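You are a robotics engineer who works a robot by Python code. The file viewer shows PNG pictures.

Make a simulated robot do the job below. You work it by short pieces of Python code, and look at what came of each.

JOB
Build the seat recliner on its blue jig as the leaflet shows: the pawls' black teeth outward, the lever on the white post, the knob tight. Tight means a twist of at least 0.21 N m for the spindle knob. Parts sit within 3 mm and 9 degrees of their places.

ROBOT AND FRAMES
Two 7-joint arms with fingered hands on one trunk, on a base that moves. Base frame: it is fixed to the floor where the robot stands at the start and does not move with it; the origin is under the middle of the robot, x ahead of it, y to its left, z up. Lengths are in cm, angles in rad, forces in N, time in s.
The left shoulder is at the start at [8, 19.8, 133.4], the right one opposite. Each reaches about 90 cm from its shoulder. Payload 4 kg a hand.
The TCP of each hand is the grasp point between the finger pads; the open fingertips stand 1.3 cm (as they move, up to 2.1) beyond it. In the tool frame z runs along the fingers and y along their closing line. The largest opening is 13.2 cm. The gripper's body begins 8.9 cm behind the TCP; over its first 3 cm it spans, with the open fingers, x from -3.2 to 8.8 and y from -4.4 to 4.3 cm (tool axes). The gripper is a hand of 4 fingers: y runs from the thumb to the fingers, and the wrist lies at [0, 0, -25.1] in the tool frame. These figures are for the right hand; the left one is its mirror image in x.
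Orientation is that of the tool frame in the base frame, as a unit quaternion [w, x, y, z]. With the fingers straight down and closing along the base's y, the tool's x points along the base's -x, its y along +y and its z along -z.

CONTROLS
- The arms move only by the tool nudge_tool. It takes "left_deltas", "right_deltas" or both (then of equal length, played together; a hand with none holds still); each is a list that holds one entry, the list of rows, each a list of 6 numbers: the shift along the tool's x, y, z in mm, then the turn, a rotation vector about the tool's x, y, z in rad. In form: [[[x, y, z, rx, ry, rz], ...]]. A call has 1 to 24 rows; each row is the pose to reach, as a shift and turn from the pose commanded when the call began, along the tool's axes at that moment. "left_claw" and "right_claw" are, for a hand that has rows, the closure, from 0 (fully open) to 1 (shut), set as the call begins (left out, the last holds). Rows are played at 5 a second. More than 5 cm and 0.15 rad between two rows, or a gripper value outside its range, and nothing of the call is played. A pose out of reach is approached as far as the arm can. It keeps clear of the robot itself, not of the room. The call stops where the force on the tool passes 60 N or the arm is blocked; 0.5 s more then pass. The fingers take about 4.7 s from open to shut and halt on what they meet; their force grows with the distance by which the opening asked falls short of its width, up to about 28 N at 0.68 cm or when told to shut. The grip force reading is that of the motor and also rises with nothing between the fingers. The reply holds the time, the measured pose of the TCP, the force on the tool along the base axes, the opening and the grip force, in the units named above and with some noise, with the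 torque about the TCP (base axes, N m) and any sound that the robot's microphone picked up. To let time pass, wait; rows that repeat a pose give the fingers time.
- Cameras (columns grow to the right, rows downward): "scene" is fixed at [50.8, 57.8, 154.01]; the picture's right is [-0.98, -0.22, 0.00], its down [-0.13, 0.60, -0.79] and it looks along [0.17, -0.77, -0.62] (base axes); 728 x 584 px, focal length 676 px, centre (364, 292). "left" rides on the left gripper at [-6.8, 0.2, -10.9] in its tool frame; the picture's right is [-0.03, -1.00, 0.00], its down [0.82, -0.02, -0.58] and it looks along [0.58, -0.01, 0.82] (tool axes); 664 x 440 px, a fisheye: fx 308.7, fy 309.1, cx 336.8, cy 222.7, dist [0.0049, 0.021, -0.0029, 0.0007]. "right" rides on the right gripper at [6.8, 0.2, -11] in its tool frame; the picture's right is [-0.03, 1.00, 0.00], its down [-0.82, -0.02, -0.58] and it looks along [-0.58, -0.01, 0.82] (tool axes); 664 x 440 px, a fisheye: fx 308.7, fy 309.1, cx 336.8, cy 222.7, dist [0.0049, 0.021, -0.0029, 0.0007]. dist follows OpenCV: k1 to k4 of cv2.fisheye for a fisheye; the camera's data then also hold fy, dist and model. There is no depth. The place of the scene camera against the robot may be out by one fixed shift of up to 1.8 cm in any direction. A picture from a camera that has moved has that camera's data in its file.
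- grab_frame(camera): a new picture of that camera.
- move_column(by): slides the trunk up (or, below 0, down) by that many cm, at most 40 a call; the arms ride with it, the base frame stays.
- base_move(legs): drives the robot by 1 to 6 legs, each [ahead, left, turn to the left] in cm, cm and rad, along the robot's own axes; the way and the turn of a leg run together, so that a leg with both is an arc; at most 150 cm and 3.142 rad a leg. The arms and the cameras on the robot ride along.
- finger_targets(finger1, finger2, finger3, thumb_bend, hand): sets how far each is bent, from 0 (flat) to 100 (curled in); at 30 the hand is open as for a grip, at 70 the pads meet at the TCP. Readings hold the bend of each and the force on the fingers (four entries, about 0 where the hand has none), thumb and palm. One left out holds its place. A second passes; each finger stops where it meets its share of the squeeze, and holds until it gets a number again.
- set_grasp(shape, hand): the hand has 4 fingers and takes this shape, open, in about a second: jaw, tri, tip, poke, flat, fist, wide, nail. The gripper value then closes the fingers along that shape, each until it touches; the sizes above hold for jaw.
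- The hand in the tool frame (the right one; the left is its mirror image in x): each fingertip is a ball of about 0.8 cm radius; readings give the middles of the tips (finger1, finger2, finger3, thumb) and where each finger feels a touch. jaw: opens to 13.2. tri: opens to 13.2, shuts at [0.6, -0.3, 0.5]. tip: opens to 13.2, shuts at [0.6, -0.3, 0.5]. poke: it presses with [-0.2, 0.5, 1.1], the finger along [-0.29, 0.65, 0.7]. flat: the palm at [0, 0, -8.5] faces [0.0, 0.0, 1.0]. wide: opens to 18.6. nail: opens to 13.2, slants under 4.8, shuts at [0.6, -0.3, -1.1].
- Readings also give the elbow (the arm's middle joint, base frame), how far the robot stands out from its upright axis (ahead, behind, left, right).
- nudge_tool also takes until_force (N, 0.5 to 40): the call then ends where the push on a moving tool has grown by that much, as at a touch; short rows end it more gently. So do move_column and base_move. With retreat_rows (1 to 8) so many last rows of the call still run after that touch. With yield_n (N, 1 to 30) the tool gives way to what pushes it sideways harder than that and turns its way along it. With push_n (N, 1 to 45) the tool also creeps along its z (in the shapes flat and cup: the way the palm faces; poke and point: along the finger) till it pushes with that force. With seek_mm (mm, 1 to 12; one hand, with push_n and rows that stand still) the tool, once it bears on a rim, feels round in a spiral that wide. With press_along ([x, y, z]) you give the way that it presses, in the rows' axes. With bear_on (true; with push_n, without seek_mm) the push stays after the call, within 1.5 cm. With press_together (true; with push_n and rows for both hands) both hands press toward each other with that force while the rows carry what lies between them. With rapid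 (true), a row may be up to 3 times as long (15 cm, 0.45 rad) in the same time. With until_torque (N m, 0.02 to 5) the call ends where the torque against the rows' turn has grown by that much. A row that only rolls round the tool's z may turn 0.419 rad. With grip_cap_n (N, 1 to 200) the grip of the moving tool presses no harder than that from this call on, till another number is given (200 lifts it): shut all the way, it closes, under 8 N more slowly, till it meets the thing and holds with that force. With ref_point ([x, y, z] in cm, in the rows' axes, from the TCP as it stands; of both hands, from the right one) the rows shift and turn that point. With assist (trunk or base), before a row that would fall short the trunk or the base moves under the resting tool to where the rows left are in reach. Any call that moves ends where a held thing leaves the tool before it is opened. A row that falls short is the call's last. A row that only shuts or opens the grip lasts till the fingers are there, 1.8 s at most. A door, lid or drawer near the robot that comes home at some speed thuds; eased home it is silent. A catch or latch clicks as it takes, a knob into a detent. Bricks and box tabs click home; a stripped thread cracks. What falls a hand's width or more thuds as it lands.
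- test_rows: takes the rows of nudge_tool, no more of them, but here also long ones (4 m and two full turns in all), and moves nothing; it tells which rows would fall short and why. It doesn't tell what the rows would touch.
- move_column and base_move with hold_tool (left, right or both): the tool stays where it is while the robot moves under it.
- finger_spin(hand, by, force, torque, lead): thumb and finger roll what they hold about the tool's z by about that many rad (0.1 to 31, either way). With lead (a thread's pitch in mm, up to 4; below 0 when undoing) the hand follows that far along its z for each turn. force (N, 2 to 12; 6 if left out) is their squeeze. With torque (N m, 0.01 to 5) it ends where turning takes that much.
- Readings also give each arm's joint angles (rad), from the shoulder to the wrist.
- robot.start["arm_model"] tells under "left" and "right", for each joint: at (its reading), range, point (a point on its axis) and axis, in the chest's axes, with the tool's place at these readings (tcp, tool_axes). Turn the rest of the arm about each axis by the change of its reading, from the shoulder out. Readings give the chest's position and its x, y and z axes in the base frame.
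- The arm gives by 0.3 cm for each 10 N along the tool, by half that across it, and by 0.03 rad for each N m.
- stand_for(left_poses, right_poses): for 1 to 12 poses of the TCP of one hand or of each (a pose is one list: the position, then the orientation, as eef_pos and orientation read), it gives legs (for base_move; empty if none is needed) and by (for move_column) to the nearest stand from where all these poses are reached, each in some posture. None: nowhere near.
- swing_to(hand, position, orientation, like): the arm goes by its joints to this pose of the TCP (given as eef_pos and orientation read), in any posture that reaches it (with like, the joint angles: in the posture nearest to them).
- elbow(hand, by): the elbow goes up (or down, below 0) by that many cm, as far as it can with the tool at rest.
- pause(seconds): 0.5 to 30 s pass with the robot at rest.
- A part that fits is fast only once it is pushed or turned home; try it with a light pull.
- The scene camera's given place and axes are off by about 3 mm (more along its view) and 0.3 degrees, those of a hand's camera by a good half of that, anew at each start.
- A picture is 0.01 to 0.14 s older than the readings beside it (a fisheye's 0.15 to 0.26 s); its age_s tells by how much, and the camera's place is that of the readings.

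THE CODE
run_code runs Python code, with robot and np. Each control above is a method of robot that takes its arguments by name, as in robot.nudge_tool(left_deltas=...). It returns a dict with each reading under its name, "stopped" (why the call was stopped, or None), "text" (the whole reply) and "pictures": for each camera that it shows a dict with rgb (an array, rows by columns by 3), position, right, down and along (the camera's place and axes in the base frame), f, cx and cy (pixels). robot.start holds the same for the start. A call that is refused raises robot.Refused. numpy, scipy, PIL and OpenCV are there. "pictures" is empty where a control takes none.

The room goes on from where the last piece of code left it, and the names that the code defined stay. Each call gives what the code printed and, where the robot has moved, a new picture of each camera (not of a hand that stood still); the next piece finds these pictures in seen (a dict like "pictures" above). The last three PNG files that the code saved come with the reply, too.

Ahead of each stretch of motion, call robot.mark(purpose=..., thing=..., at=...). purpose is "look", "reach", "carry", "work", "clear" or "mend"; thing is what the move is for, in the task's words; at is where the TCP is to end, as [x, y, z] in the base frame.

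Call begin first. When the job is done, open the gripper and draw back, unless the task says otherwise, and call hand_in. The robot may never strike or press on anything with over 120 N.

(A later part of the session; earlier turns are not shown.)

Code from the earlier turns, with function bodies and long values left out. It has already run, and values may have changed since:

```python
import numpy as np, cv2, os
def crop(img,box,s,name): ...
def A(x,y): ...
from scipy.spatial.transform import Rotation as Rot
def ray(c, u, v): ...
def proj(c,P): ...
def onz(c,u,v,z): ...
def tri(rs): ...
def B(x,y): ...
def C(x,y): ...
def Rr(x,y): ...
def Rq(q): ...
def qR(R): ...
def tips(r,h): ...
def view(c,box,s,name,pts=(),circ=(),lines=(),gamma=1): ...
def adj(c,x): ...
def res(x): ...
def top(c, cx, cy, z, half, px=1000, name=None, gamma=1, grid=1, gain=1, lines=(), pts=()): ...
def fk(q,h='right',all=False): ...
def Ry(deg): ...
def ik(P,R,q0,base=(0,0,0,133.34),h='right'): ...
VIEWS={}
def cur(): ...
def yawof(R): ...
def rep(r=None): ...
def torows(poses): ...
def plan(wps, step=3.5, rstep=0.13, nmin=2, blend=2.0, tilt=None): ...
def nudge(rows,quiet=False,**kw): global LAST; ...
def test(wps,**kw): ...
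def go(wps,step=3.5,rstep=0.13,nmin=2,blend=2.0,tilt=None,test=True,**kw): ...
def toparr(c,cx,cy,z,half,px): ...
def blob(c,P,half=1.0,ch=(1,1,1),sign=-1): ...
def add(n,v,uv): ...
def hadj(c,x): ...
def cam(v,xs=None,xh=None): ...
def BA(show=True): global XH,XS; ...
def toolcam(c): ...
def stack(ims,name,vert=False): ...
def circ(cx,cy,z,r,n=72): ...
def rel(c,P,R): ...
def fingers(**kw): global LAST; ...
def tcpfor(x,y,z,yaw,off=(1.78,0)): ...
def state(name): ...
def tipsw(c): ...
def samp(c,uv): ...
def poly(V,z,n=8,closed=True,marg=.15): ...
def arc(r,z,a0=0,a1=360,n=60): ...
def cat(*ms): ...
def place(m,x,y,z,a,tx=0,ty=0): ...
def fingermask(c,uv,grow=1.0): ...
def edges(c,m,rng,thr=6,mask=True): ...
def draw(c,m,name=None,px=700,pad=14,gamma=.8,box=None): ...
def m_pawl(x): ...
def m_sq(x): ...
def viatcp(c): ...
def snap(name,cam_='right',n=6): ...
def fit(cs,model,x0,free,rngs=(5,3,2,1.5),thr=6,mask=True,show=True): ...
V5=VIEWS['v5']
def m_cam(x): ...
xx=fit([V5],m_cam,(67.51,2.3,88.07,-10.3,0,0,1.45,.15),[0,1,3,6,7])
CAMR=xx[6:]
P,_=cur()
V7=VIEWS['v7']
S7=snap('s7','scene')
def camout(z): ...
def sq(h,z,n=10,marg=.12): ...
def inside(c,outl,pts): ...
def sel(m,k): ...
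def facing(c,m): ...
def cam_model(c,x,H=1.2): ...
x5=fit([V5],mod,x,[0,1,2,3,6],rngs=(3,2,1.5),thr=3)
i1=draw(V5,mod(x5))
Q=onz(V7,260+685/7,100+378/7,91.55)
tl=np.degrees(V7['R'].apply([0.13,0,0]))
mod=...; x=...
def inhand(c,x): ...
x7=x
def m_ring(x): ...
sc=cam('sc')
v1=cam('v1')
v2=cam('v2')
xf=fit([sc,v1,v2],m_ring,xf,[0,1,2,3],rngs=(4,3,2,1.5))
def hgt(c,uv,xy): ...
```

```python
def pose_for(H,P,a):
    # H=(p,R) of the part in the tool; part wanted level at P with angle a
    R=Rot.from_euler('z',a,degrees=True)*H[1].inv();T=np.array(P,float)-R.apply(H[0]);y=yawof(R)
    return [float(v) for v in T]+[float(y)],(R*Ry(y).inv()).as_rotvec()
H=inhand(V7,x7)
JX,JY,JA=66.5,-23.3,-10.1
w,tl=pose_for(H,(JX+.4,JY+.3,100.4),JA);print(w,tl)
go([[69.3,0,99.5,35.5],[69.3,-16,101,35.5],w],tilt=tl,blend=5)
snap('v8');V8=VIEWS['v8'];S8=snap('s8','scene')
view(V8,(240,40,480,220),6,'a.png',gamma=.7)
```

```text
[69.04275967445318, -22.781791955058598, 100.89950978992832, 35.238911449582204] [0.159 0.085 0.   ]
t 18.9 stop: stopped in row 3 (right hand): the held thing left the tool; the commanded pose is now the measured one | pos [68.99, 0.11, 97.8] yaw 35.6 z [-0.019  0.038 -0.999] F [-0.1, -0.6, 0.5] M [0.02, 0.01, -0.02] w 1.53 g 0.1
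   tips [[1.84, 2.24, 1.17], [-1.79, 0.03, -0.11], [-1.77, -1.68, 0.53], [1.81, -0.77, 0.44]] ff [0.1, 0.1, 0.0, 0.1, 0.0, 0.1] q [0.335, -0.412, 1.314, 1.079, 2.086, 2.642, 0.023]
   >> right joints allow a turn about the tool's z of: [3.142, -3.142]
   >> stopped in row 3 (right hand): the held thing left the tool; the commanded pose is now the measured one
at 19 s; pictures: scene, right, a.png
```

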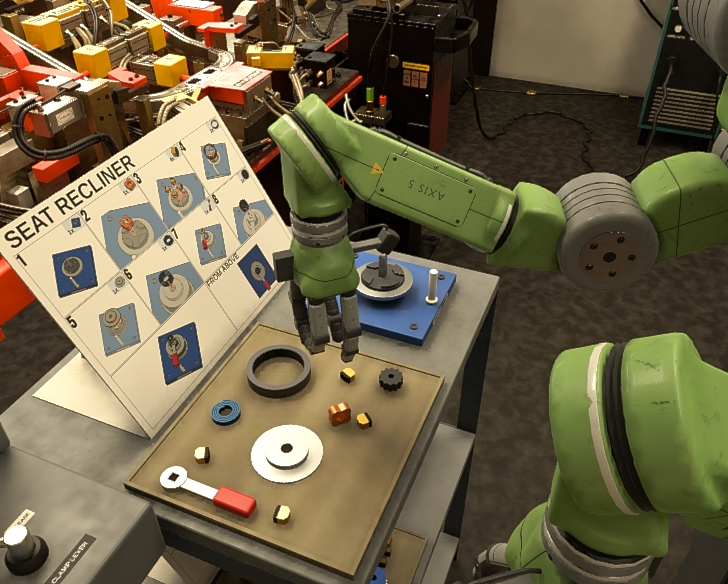

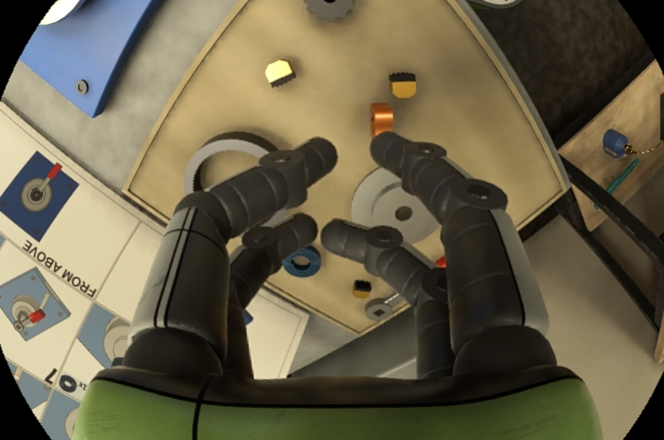

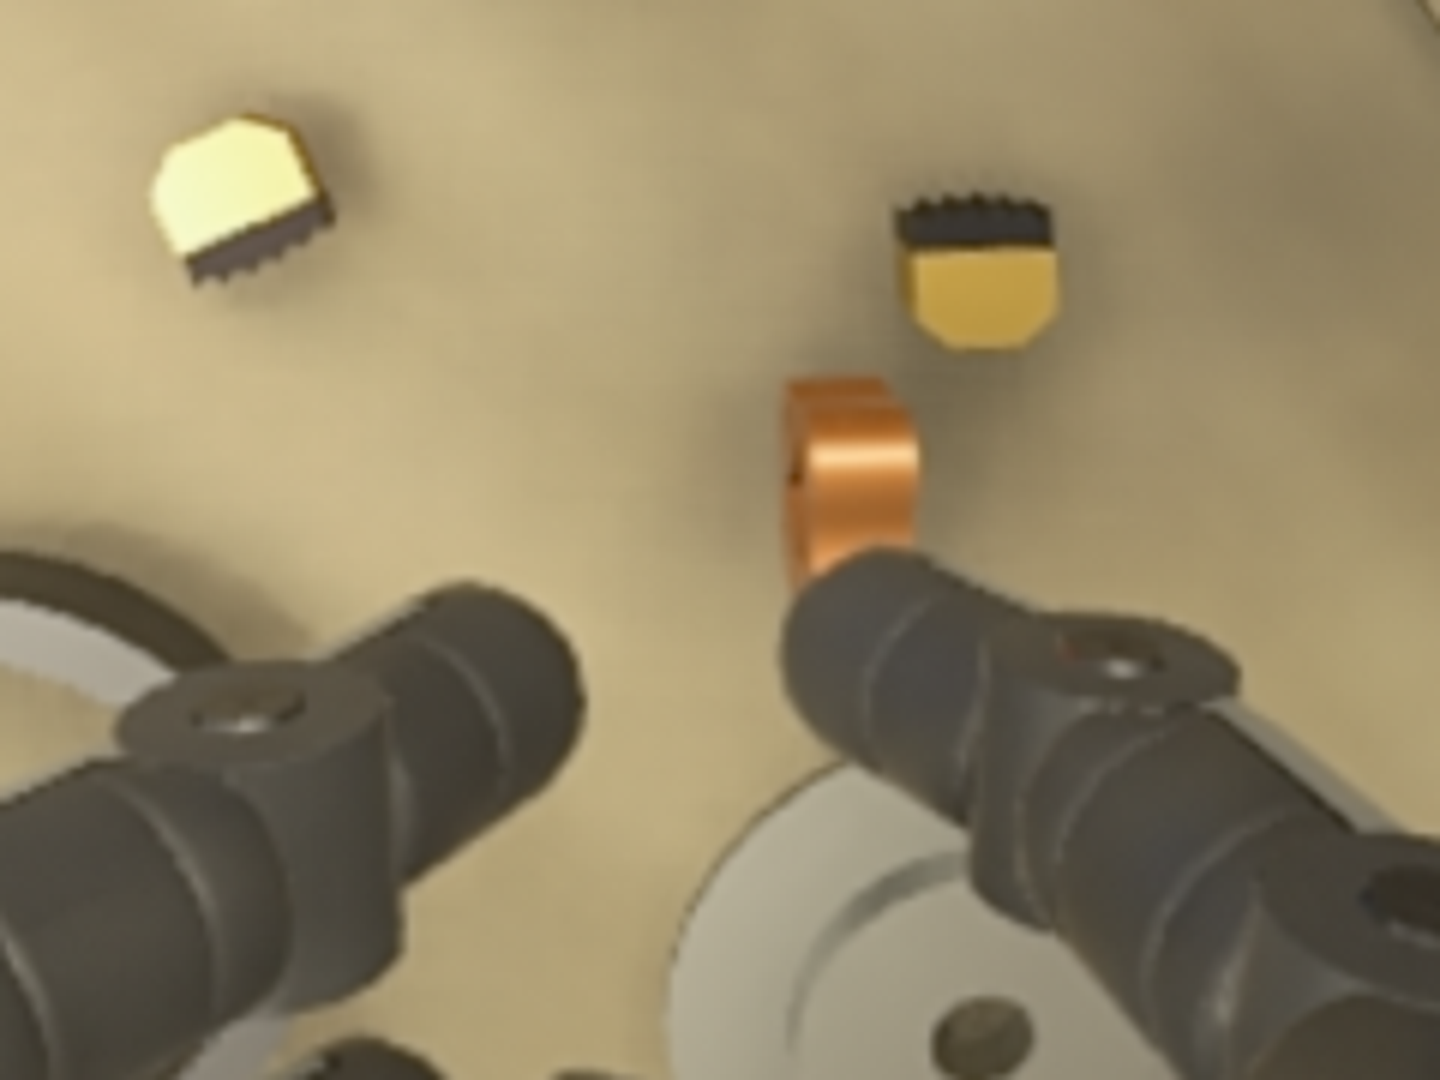

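```python
a=top(V8,66.7,2.9,89.4,3,700);b=top(S8,66.7,2.9,89.4,3,700);stack([a,b],'a.png')
view(S8,(315,390,380,440),16,'b.png',gamma=.7)
robot.mark(purpose='mend',thing='cam',at=[68.4,3.2,89.0])
LAST=robot.set_grasp(shape='nail',hand='right');rep()
go([tcpfor(67.2,2.1,92.5,35.5)],nmin=12,right_claw=0.70)
snap('v9');V9=VIEWS['v9'];S9=snap('s9','scene')
view(V9,(200,60,480,280),5,'c.png',gamma=.6,pts=tipsw(V9),circ=[(t,.8) for t in tipsw(V9)])
```

```text
t 19.8 stop: None | pos [69.02, 0.15, 97.79] yaw 35.4 z [-0.021  0.033 -0.999] F [-0.4, -0.5, 0.4] M [-0.04, 0.01, 0.02] w 12.31 g 0.1
   tips [[1.79, 7.22, 0.64], [-1.81, 7.15, 0.62], [-1.82, -7.32, 0.56], [1.86, -7.34, 0.57]] ff [0.0, 0.0, 0.1, 0.0, 0.1, 0.0] q [0.333, -0.41, 1.316, 1.073, 2.082, 2.644, 0.023]
t 22.9 stop: None | pos [68.65, 3.26, 92.41] yaw 35.4 z [ 0.001  0.003 -1.   ] F [-0.1, 0.5, 0.5] M [0.01, 0.0, -0.01] w 3.96 g 0.1
   tips [[1.76, 2.79, -1.16], [-1.83, 2.81, -1.15], [-1.8, -2.77, -1.16], [1.72, -2.81, -1.15]] ff [0.0, 0.1, 0.0, 0.0, 0.0, 0.0] q [0.229, -0.346, 1.059, 1.196, 2.192, 2.454, 0.264]
   >> right joints allow a turn about the tool's z of: [2.967, -3.491]
at 23 s; pictures: scene, right, a.png, b.png, c.png
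```

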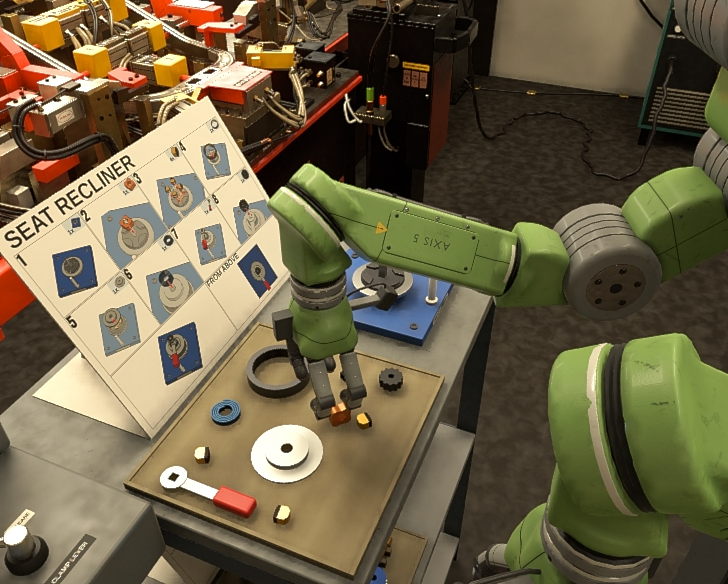

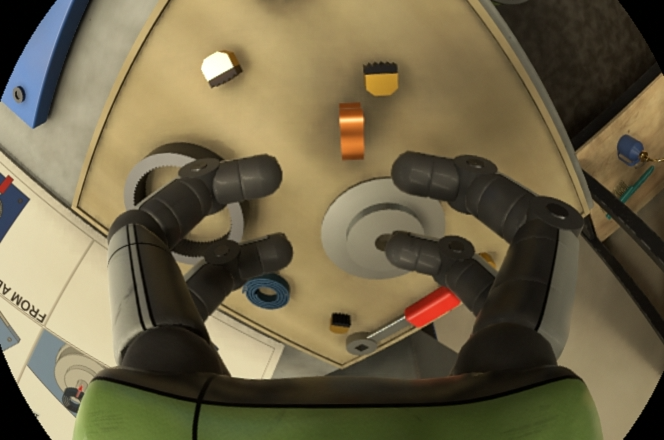

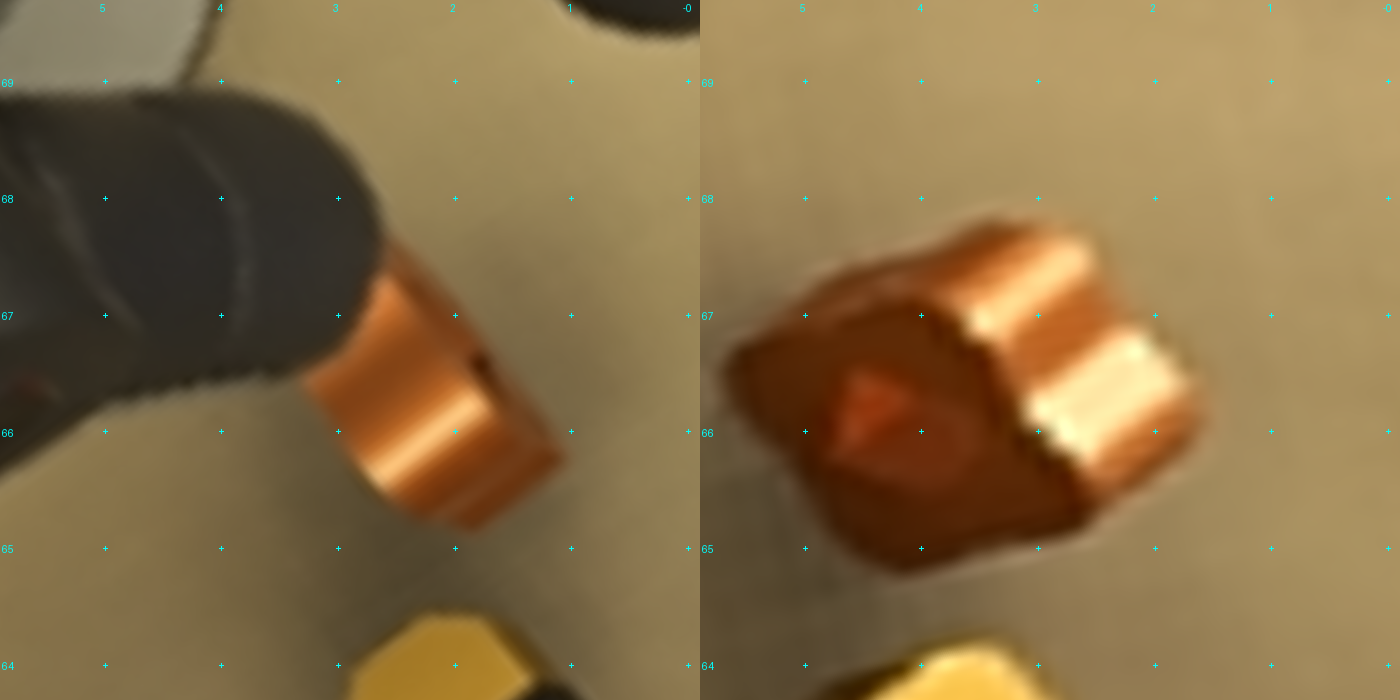

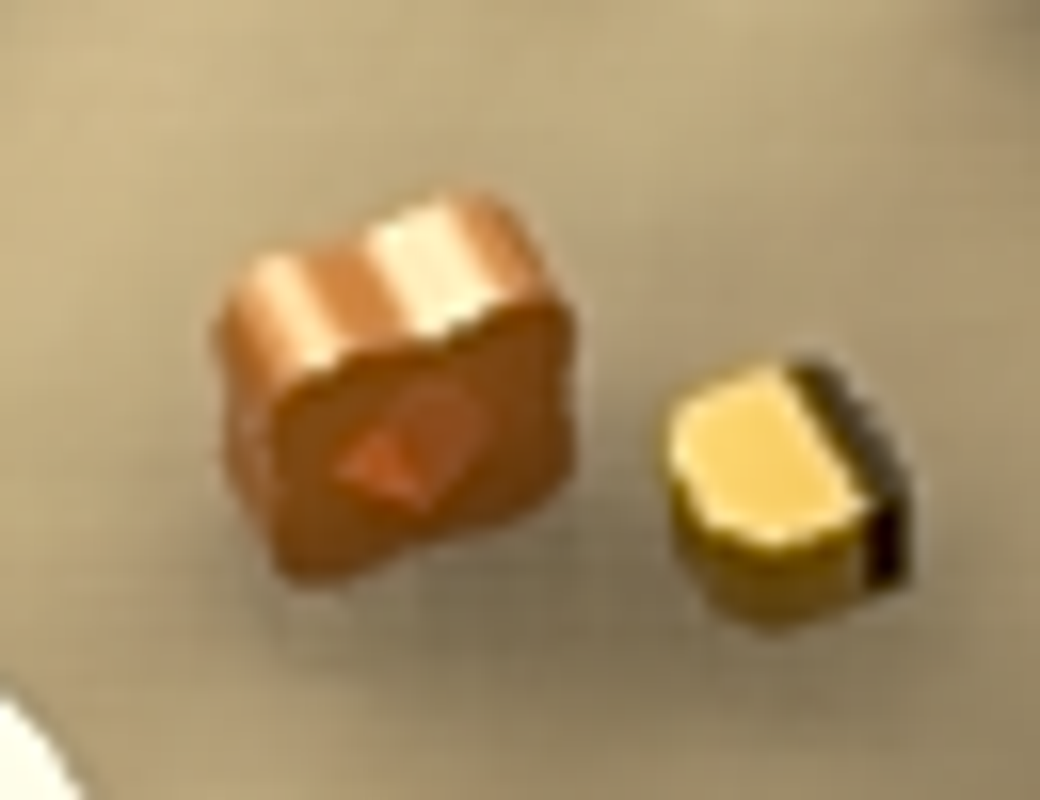

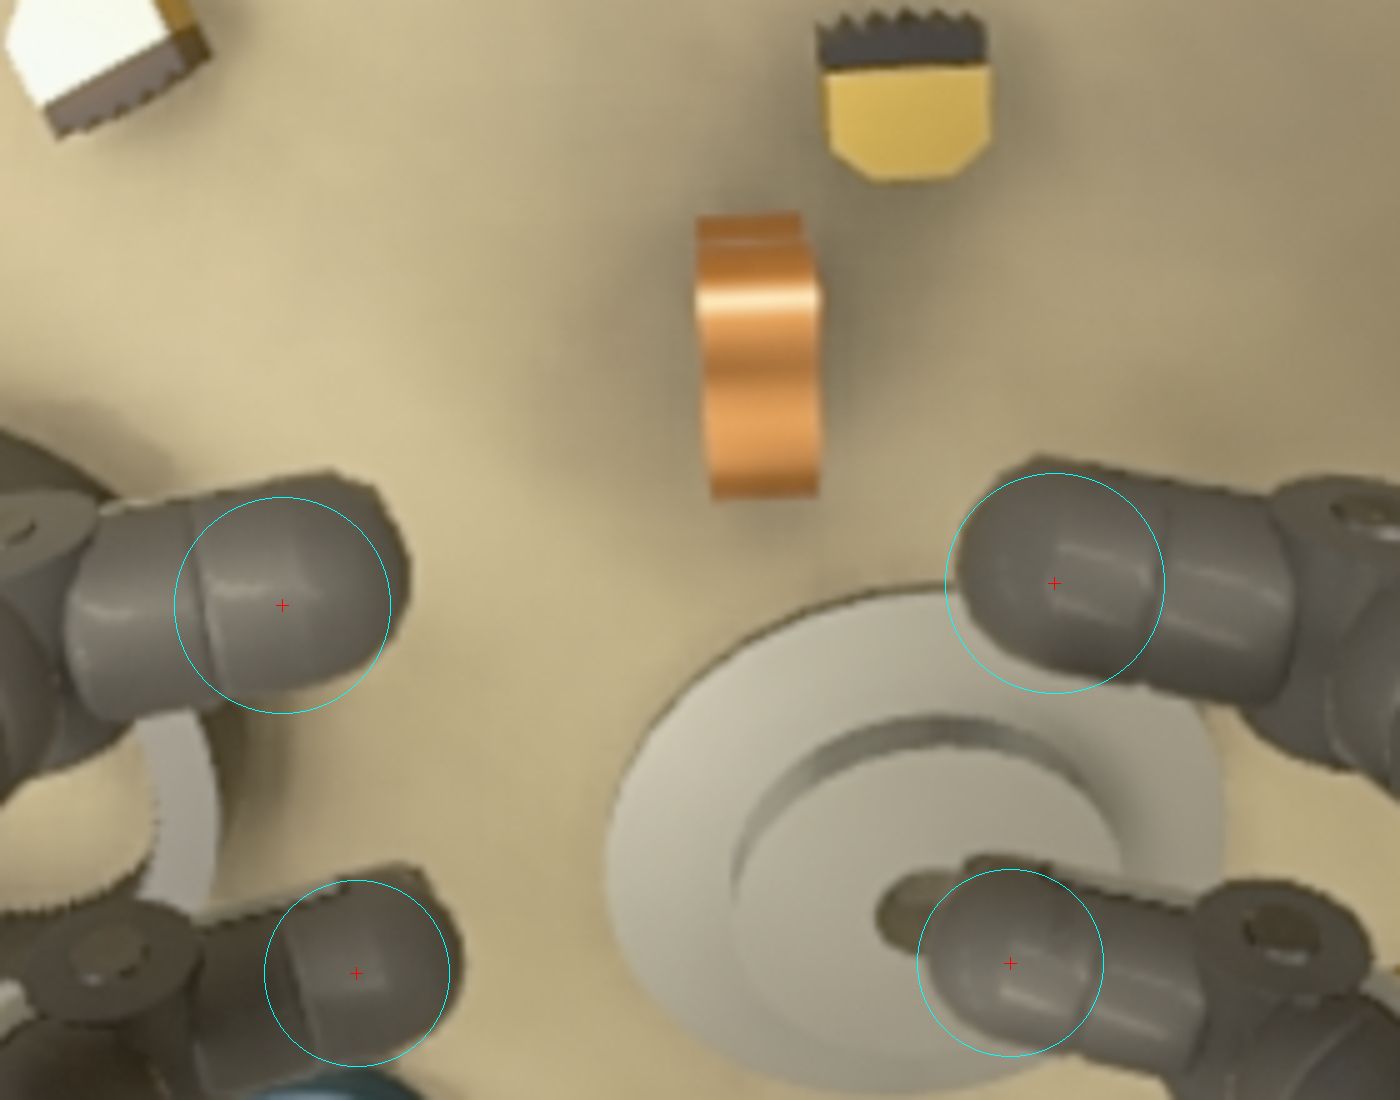

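```python
tc=toolcam(V9)
for uv in [(476,162),(559,212),(200,166)]:
    o,d=ray(tc,*uv);print(o+d*(2.9-o[0])/d[0])
w=tcpfor(67.1,2.05,87.85,35.5);w2=tcpfor(67.1+.581*2.0,2.05-.814*2.0,87.85,35.5)
rows=torows(plan([w],step=1.6))
P1_,R1_=np.array(w[:3]),Ry(35.5)
rows+=torows([(P1_+(np.array(w2[:3])-P1_)*f,R1_) for f in np.linspace(0,1,9)[1:]])
nudge(rows)
snap('v10');V10=VIEWS['v10'];S10=snap('s10','scene')
top(V10,68.5,1.5,87.95,6,1000,'a.png',pts=tipsw(V10))
```

```text
[ 2.9    4.657 -2.303]
[ 2.9    6.019 -5.262]
[ 2.9   -4.397 -2.124]
t 25.8 stop: None | pos [69.62, 1.48, 87.87] yaw 35.4 z [ 0.001  0.003 -1.   ] F [0.4, -0.5, 0.4] M [0.01, 0.01, 0.04] w 3.96 g 0.1
   tips [[1.76, 2.79, -1.16], [-1.83, 2.81, -1.15], [-1.8, -2.77, -1.16], [1.72, -2.81, -1.15]] ff [0.0, 0.0, 0.0, 0.0, 0.0, 0.1] q [0.281, -0.272, 0.894, 1.192, 2.314, 2.279, 0.332]
   >> right joints allow a turn about the tool's z of: [2.793, -3.491]
at 26 s; pictures: scene, right, a.png
```

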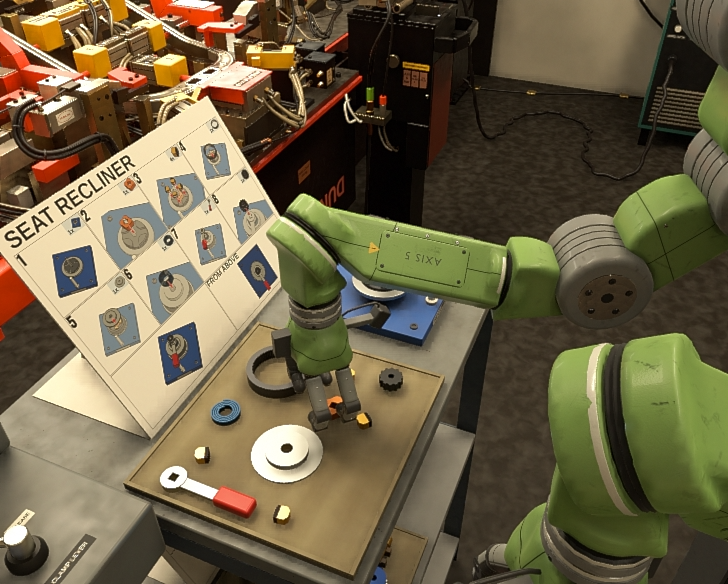

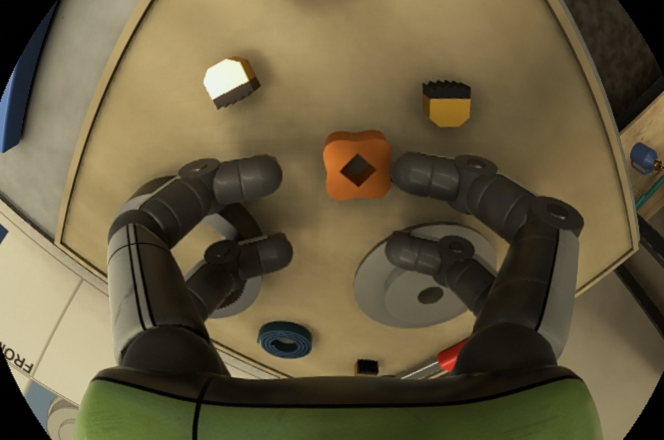

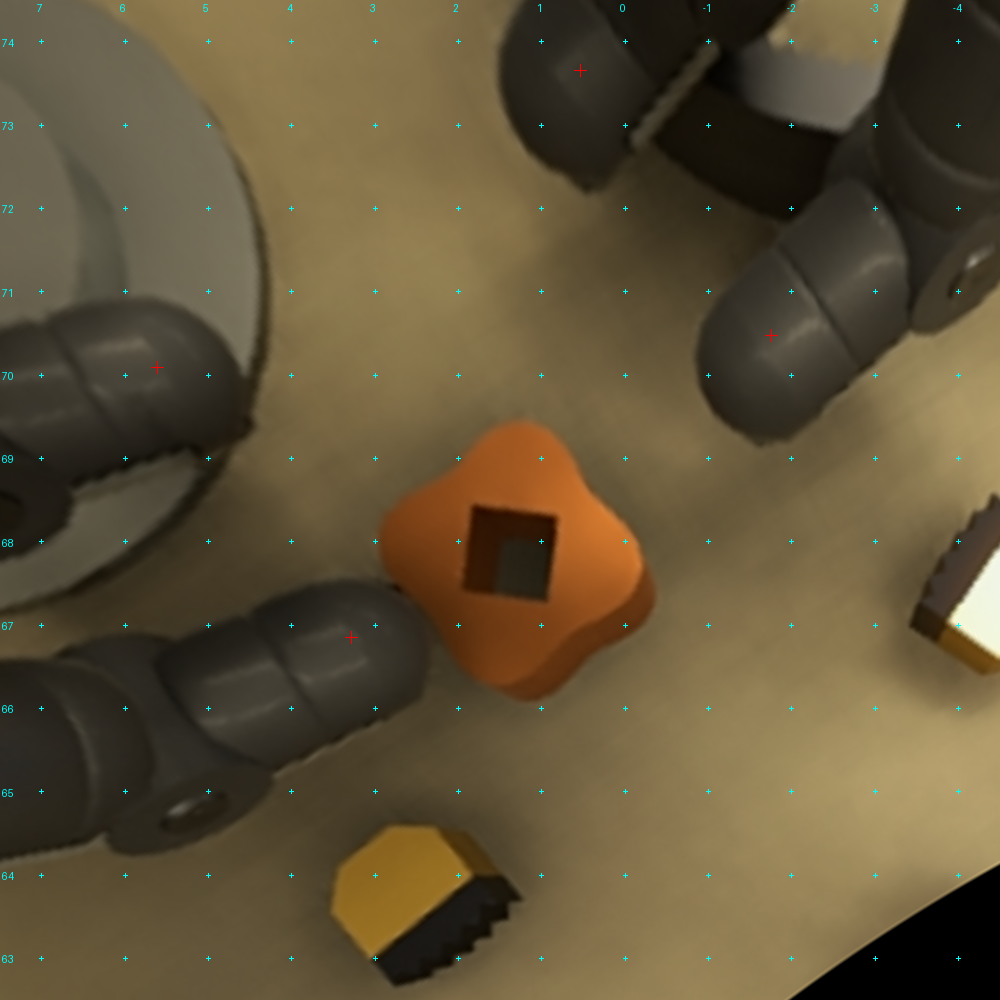

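```python
def fingermask(c,uv,grow=1.0):
    if not c.get('model'):return np.ones(len(uv),bool)
    ok=(uv[:,1]<370)&(uv[:,1]>3)&(uv[:,0]>3)&(uv[:,0]<661)&(np.hypot(uv[:,0]-336.8,uv[:,1]-222.7)<350)
    for W,rad in fingerballs(c['tcp'],c['R'],c['tips']):
        ok&=np.linalg.norm(uv-proj(c,W),axis=1)>(rad+.15)*grow*c['f']/np.linalg.norm(W-c['position'])
    return ok
def fingerballs(T,R,tps):
    out=[]
    for j,t in enumerate(np.array(tps,float)):
        s=1 if j<2 else -1;ay=s*t[1]
        if t[2]<-.6: ch=np.array([t,[t[0],s*(ay+1.75),t[2]-1.05],[t[0],s*(4.5+.5*ay),-5.1],[t[0],s*3.4,-9]])
        else: ch=np.array([t,[t[0],s*(ay+1.3-.17*ay),t[2]-2.3],[t[0],s*(3.3+.45*ay),-4.7],[t[0],s*3.4,-9]])
        for i in range(3):
            for f in np.linspace(0,1,6):out.append((T+R.apply(ch[i]*(1-f)+ch[i+1]*f),0.78+.32*min(1,i+f)))
    return out
def pawl_model(c,x,H=1.2):
    w=.8;V=[(.35,-w),(.35,w),(-.39,w),(-.75,w-.36),(-.75,-w+.36),(-.39,-w)];VO=[(.75,-w),(.75,w)]+V[2:]
    pl=lambda m:place(m,*x[:6])
    kb=inside(c,pl(poly(VO,0,4,marg=0))[0],pl(poly(V,-H))[0])<-2.5;kb[:8]=False
    kb&=facing(c,pl(poly(V,-H)))>0
    def mod(y):
        h=y[6] if len(y)>6 else H
        return place(cat(poly(V,0),sel(poly(V,-h),kb)),*y[:6])
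    return mod
for n,x0 in(('P1',(67.52,-4.55,88,55.4,0,0,1.2)),('P2',(63.75,2.7,88,-140.2,0,0,1.2))):
    rs=[]
    for v in('v2','v3','v4','v5','v6','v7','v8','v9','v10'):
        c=VIEWS[v];x=fit([c],pawl_model(c,x0),x0,[0,1,2,3,6],rngs=(4,3,2,1.5));add(n,v,proj(c,x[:3]));rs.append(ray(c,*proj(c,x[:3])))
    X,e=tri(rs);print(X,np.round(e,2))
x=np.array([67.87,1.38,88.0,-7.5,0,0]);x10=fit([V10],cam_model(V10,x,1.02),x,[0,1,2,3],thr=3)
```

```text
fit [66.942 -4.217 88.892 55.028  0.     0.     0.952] n 69 med 0.09
fit [67.508 -4.544 88.01  55.553  0.     0.    -0.002] n 64 med 0.12
fit [67.513 -4.544 88.047 55.372  0.     0.     1.028] n 64 med 0.15
fit [67.545 -4.537 88.032 55.353  0.     0.     1.029] n 64 med 0.11
fit [67.52  -4.566 88.017 55.47   0.     0.     1.037] n 64 med 0.10
fit [67.595 -4.401 87.963 54.977  0.     0.     1.005] n 64 med 0.12
fit [67.38  -4.861 88.673 55.709  0.     0.     1.2  ] n 48 med 0.08
fit [67.498 -4.502 88.201 55.529  0.     0.     0.997] n 64 med 0.11
fit [67.493 -4.606 87.961 55.165  0.     0.     1.024] n 64 med 0.11
[67.669 -4.679 87.558] [0.11 0.11 0.04 0.05 0.05 0.17 0.24 0.02 0.05]
fit [  63.434    2.808   88.525 -140.594    0.       0.       0.012] n 56 med 0.13
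fit [  63.753    2.74    87.884 -140.17     0.       0.       1.101] n 56 med 0.08
fit [  63.759    2.714   87.951 -140.212    0.       0.       0.009] n 56 med 0.09
fit [  63.791    2.729   87.868 -140.61     0.       0.      -0.03 ] n 56 med 0.09
fit [  63.772    2.7     87.888 -140.688    0.       0.      -0.009] n 56 med 0.06
fit [  63.866    2.848   87.811 -140.857    0.       0.       1.2  ] n 48 med 0.11
fit [  63.615    2.398   88.499 -140.177    0.       0.      -0.022] n 56 med 0.06
fit [  63.798    2.765   87.871 -141.263    0.       0.       1.2  ] n 48 med 0.11
fit [  63.755    2.681   87.89  -140.858    0.       0.       1.085] n 56 med 0.10
[63.77   2.808 87.621] [0.06 0.05 0.01 0.03 0.04 0.13 0.2  0.04 0.02]
fit [67.825  1.349 88.043 -7.426  0.     0.   ] n 146 med 0.13
at 26 s; pictures: none, as the robot has not moved
```

```python
XH=np.array([-.10,-.07,.03,0,0,0])
def m_rg(x): return place(cat(arc(x[3],0,n=90),arc(x[4],0,n=60)),x[0],x[1],x[2],0)
cs=[cam(v) for v in('v3','v5','v6','v9','v10')]
xr=fit(cs,m_rg,(76.85,-3.35,88.5,4.3,3.48),range(5));xr2=fit([cam('sc')],m_rg,(76.6,-3.4,88.7,4.3,3.48),[0,1,3,4])
def m_cov(x): return place(cat(arc(x[3],0,n=50),arc(x[4],0,n=30),arc(x[5],-x[6],n=80)),x[0],x[1],x[2],0)
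xcv=fit(cs+[cam('v2')],m_cov,(71.6,9.25,88.0,2.6,.7,4.3,.7),range(7))
stack([draw(cs[1],m_rg(xr)),draw(cs[3],m_cov(xcv))],'a.png')
NZ=-1.15
def pinch(x,y,z,yaw,lean=0,off=(1.78,0,NZ)):
    # pose that puts the tool point off at (x,y,z); lean>0 lifts the far pair
    R=Ry(yaw)*Rot.from_euler('y',-lean,degrees=True);T=np.array([x,y,z])-R.apply(off)
    return [float(v) for v in T]+[float(yaw)],(R*Ry(yaw).inv()).as_rotvec()
x10=fit([cam('v10')],cam_model(cam('v10'),x10,1.02),x10,[0,1,2,3],thr=3)
for lean in(15,22):
    w,tl=pinch(x10[0],x10[1],87.8,37.6,lean);print(w,Rot.from_rotvec(tl).apply(Ry(37.6).apply([-3.6,0,0])))
    print(test([w],tilt=tl))
    R=Rot.from_rotvec(tl)*Ry(37.6)
    for path in ([(0,0,0),(0,0,3),(3,0,8),(6,-8,11),(4,-18,11),(-1.4,-24.6,11),(-1.4,-24.6,3)],[(0,0,0),(0,0,3),(1,0,11),(-1.4,-24.6,11)]):
        print(robot.test_rows(right_deltas=[torows([(np.array(w[:3])+d,R) for d in path])]).get('right hand would fall short','ok'))
```

```text
fit [77.221 -3.169 88.184  4.362  3.534] n 228 med 0.26
fit [76.489 -3.212 88.7    4.256  3.432] n 150 med 0.09
fit [71.958  9.485 87.556  2.643  0.753  4.367  0.813] n 388 med 0.31
fit [67.946  1.349 88.015 -7.4    0.     0.   ] n 148 med 0.13
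[69.54427335875705, 2.5800340448833, 87.14988320005006, 37.6] [2.755 2.122 0.932]
ok
ok
ok
[69.59513436935244, 2.619202295921508, 87.40053830352852, 37.6] [2.645 2.037 1.349]
ok
ok
ok
at 26 s; pictures: scene, a.png
```

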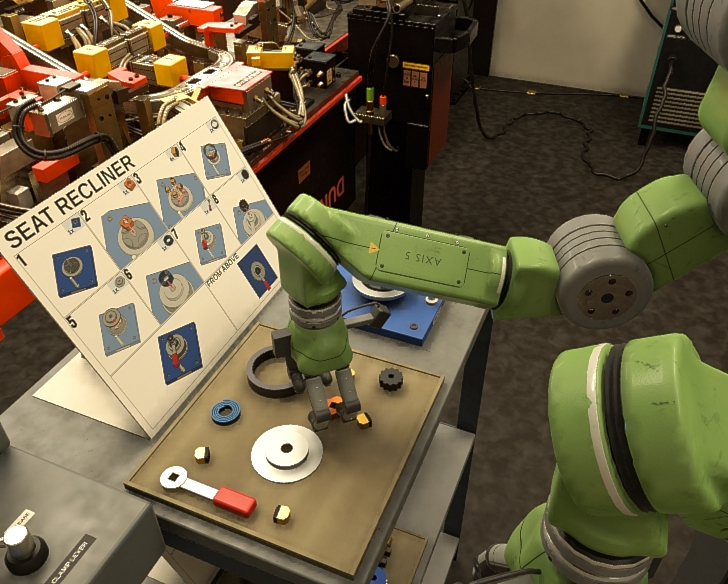

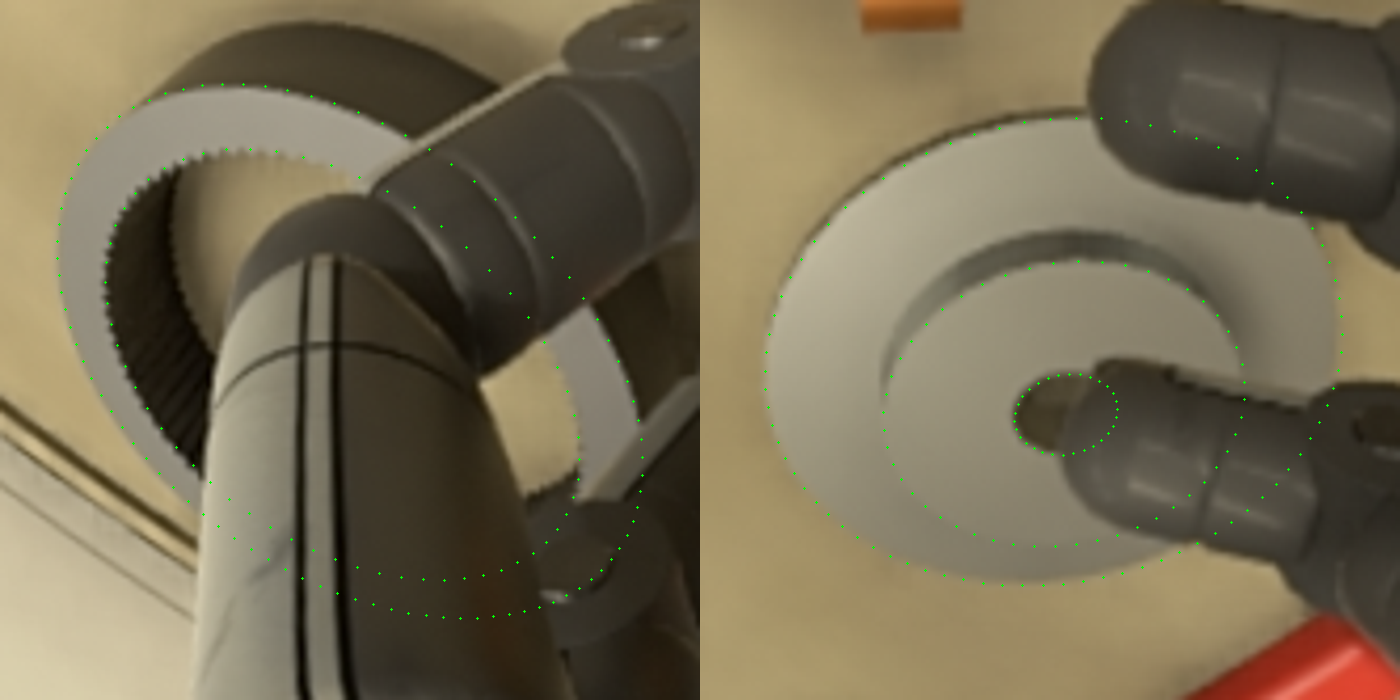

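```python
def go(wps,step=3.5,rstep=0.13,nmin=2,blend=2.0,tilt=None,test=True,hold=0,**kw):
    rows=torows(plan(wps,step,rstep,nmin,blend,tilt))
    if test:
        t=robot.test_rows(right_deltas=[rows])
        if 'right hand would fall short' in t: raise RuntimeError(t['text'])
    return nudge(rows+[rows[-1]]*min(hold,24-len(rows)),**kw)
def wait(s=.5):
    global LAST
    LAST=robot.pause(seconds=s);rep()
w,tl=pinch(67.93,1.35,88.6,37.6,20)
robot.mark(purpose='mend',thing='cam',at=w[:2]+[87.3])
go([w],tilt=tl,nmin=7,right_claw=0.74,hold=1)
V11=snap('v11');S11=snap('s11','scene')
x11=fit([V11],cam_model(V11,x10,1.02),x10,[0,1,2,3],thr=3)
print(tipsw(V11),(tipsw(V11)[0]+tipsw(V11)[3])/2)
draw(V11,cam_model(V11,x11,1.02)(x11),'a.png',px=1000,pad=60)
```

```text
t 27.7 stop: None | pos [69.72, 2.63, 88.23] yaw 37.8 z [ 0.274  0.21  -0.939] F [-0.2, -0.7, -0.2] M [0.01, 0.02, 0.01] w 3.32 g 0.1
   tips [[1.77, 2.48, -1.07], [-1.75, 2.53, -1.06], [-1.86, -2.49, -1.11], [1.77, -2.52, -1.15]] ff [0.0, 0.0, 0.0, 0.0, 0.1, 0.0] q [0.367, -0.461, 0.763, 1.546, 2.723, 1.871, 0.457]
   >> right joints allow a turn about the tool's z of: [2.443, -3.491]
fit [67.955  1.497 88.121 -7.634  0.     0.   ] n 156 med 0.17
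[[66.595  3.345 88.619]
 [69.176  5.414 89.825]
 [72.321  1.5   89.918]
 [69.638 -0.622 88.703]] [68.117  1.361 88.661]
at 28 s; pictures: scene, right, a.png
```

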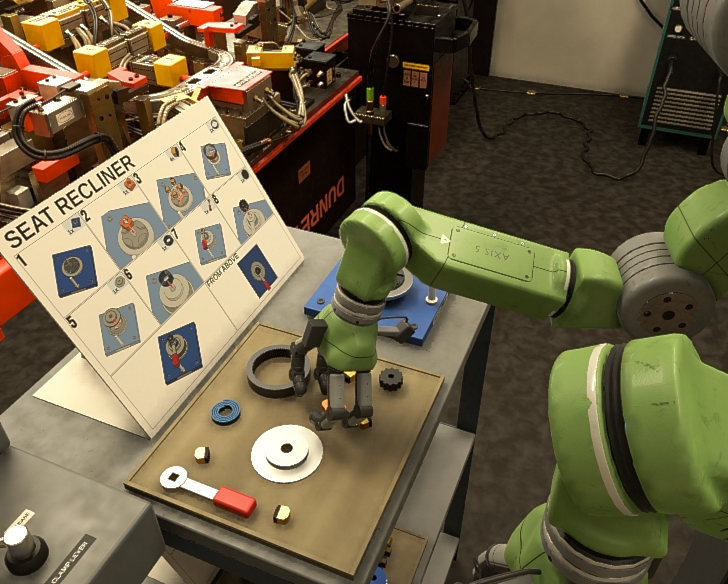

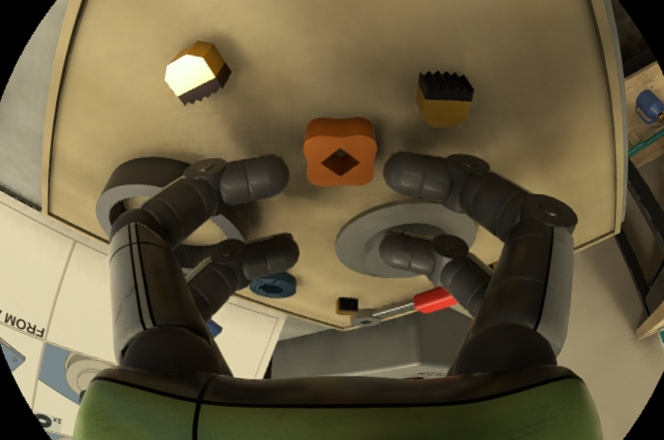

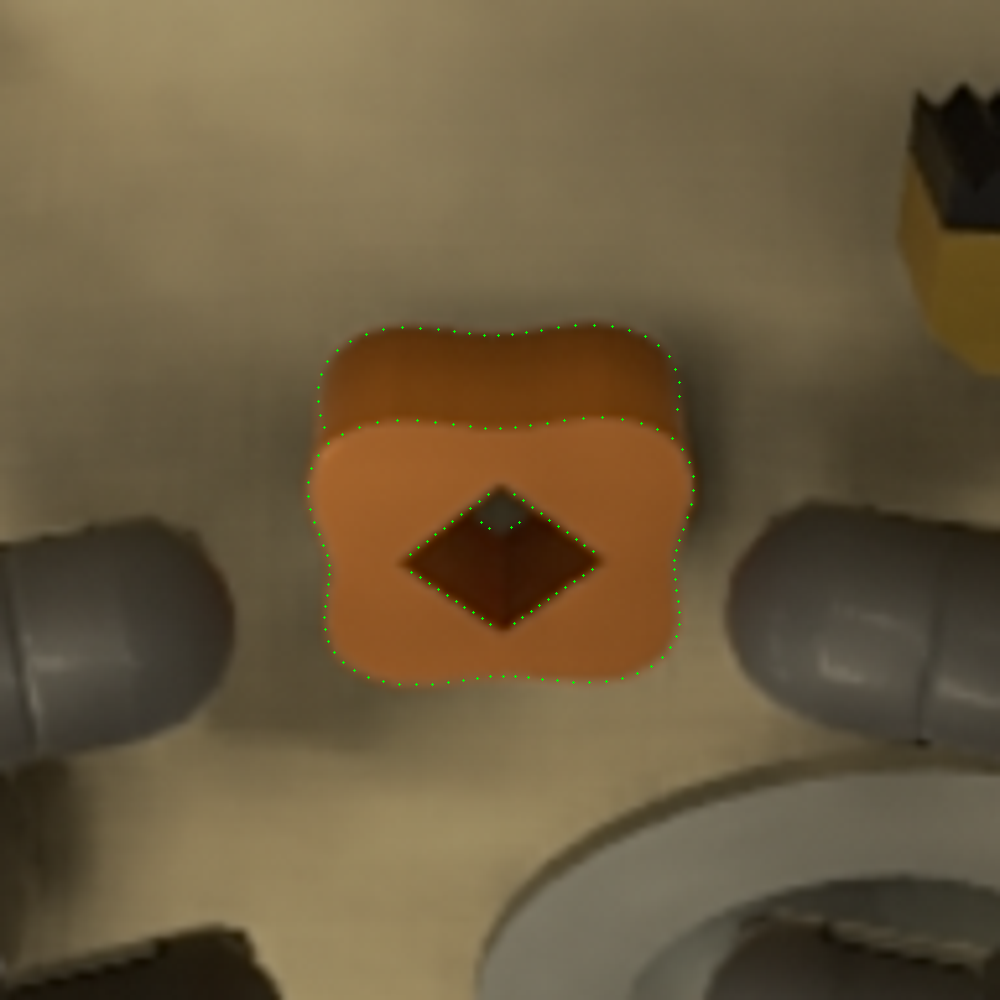

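```python
def wrows(ds):
    _,R=cur();out=[]
    for d in ds:
        d=np.r_[d,np.zeros(6-len(d))];out.append([float(v) for v in np.r_[10*R.inv().apply(d[:3]),R.inv().apply(d[3:])]])
    return out
def down(): return [float(v) for v in cur()[1].inv().apply([0,0,-1])]
nudge(wrows([(-.2,.07,-z) for z in(.2,.45,.65,.8,.9,1.0,1.1,1.2,1.3,1.4,1.5)]),until_force=2.5)
V12=snap('v12');print(tipsw(V12))
x12=fit([V12],cam_model(V12,x11,1.02),x11,[0,1,2,3],thr=3)
draw(V12,cam_model(V12,x12,1.02)(x12),'a.png',px=1000,pad=60)
```

```text
t 29.7 stop: stopped in row 7 (right hand): the force on the tool changed by as much as was asked; the commanded pose now lies on the row's line, as far along as the tool got | pos [69.55, 2.73, 87.41] yaw 37.8 z [ 0.274  0.21  -0.939] F [-0.8, -0.1, 1.0] M [-0.01, 0.02, 0.02] w 3.42 g 0.0
   tips [[1.77, 2.48, -1.07], [-1.75, 2.53, -1.06], [-1.86, -2.49, -1.11], [1.77, -2.52, -1.15]] ff [0.9, 0.0, 0.1, 0.1, 0.0, 0.0] q [0.365, -0.459, 0.744, 1.541, 2.737, 1.843, 0.469]
   >> right_touch: [[2.27, 2.0, -0.37], -, -, -]
   >> right joints allow a turn about the tool's z of: [2.443, -3.491]
   >> stopped in row 7 (right hand): the force on the tool changed by as much as was asked; the commanded pose now lies on the row's line, as far along as the tool got
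[[66.425  3.445 87.799]
 [69.006  5.514 89.005]
 [72.151  1.6   89.098]
 [69.468 -0.522 87.883]]
fit [67.949  1.595 88.068 -7.585  0.     0.   ] n 155 med 0.17
at 30 s; pictures: scene, right, a.png
```

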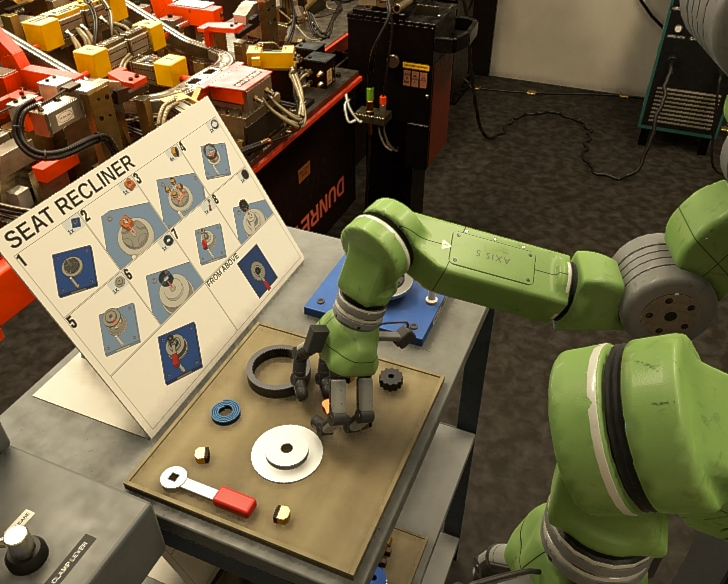

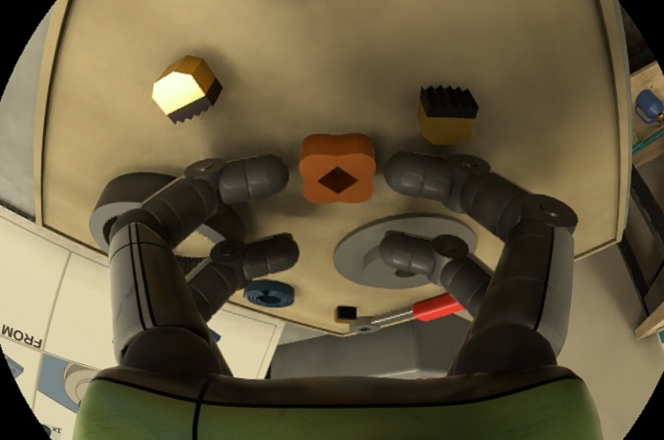

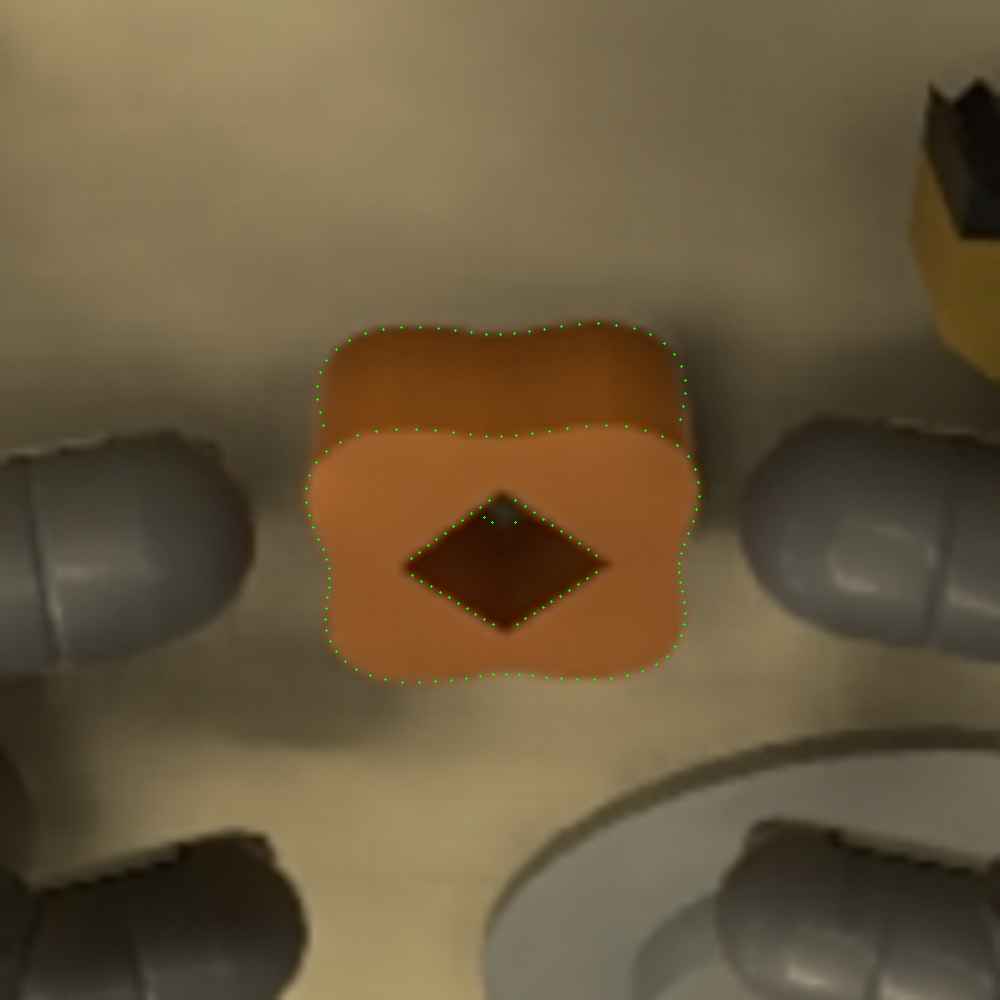

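```python
nudge([[0,0,0,0,0,0]]*5,right_claw=1.0,grip_cap_n=7,push_n=3,press_along=down())
V13=snap('v13');print(tipsw(V13))
def touches():
    t=LAST.get('right_touch');P,R=cur()
    if isinstance(t,str):t=eval(t.replace(' -,',' None,').replace('[-,','[None,').replace(' -]',' None]'))
    return None if t is None else [None if not isinstance(a,list) else (P+R.apply(a)).round(2) for a in t]
print(touches())
x13=fit([V13],cam_model(V13,x12,1.02),x12,range(6),thr=3)
draw(V13,cam_model(V13,x13,1.02)(x13),'a.png',px=1000,pad=60)
```

```text
t 32.4 stop: None | pos [69.52, 2.5, 87.39] yaw 38.0 z [ 0.271  0.212 -0.939] F [1.2, -0.2, 4.8] M [-0.05, 0.1, 0.01] w 1.04 g 6.7
   tips [[1.84, 1.8, -1.11], [-1.85, 0.59, -1.24], [-1.84, -0.67, -1.21], [1.82, -1.76, -1.04]] ff [8.5, 0.1, 0.1, 0.0, 9.3, 0.0] q [0.363, -0.459, 0.742, 1.541, 2.737, 1.84, 0.471]
   >> left_mean force: [0.0, 0.14, 0.05]
   >> right_mean force: [0.25, -0.26, 3.18]
   >> right_touch: [[1.95, 1.28, -0.81], -, -, [1.99, -1.32, -0.9]]
   >> right joints allow a turn about the tool's z of: [2.443, -3.491]
[[66.75   2.617 87.8  ]
 [70.189  3.772 89.19 ]
 [70.966  2.781 89.159]
 [68.977 -0.16  87.741]]
[array([67.07,  2.21, 87.48]), None, None, array([68.62,  0.12, 87.55])]
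fit [67.842  1.249 88.157 -7.269 -0.097  0.628] n 118 med 0.14
at 32 s; pictures: scene, right, a.png
```

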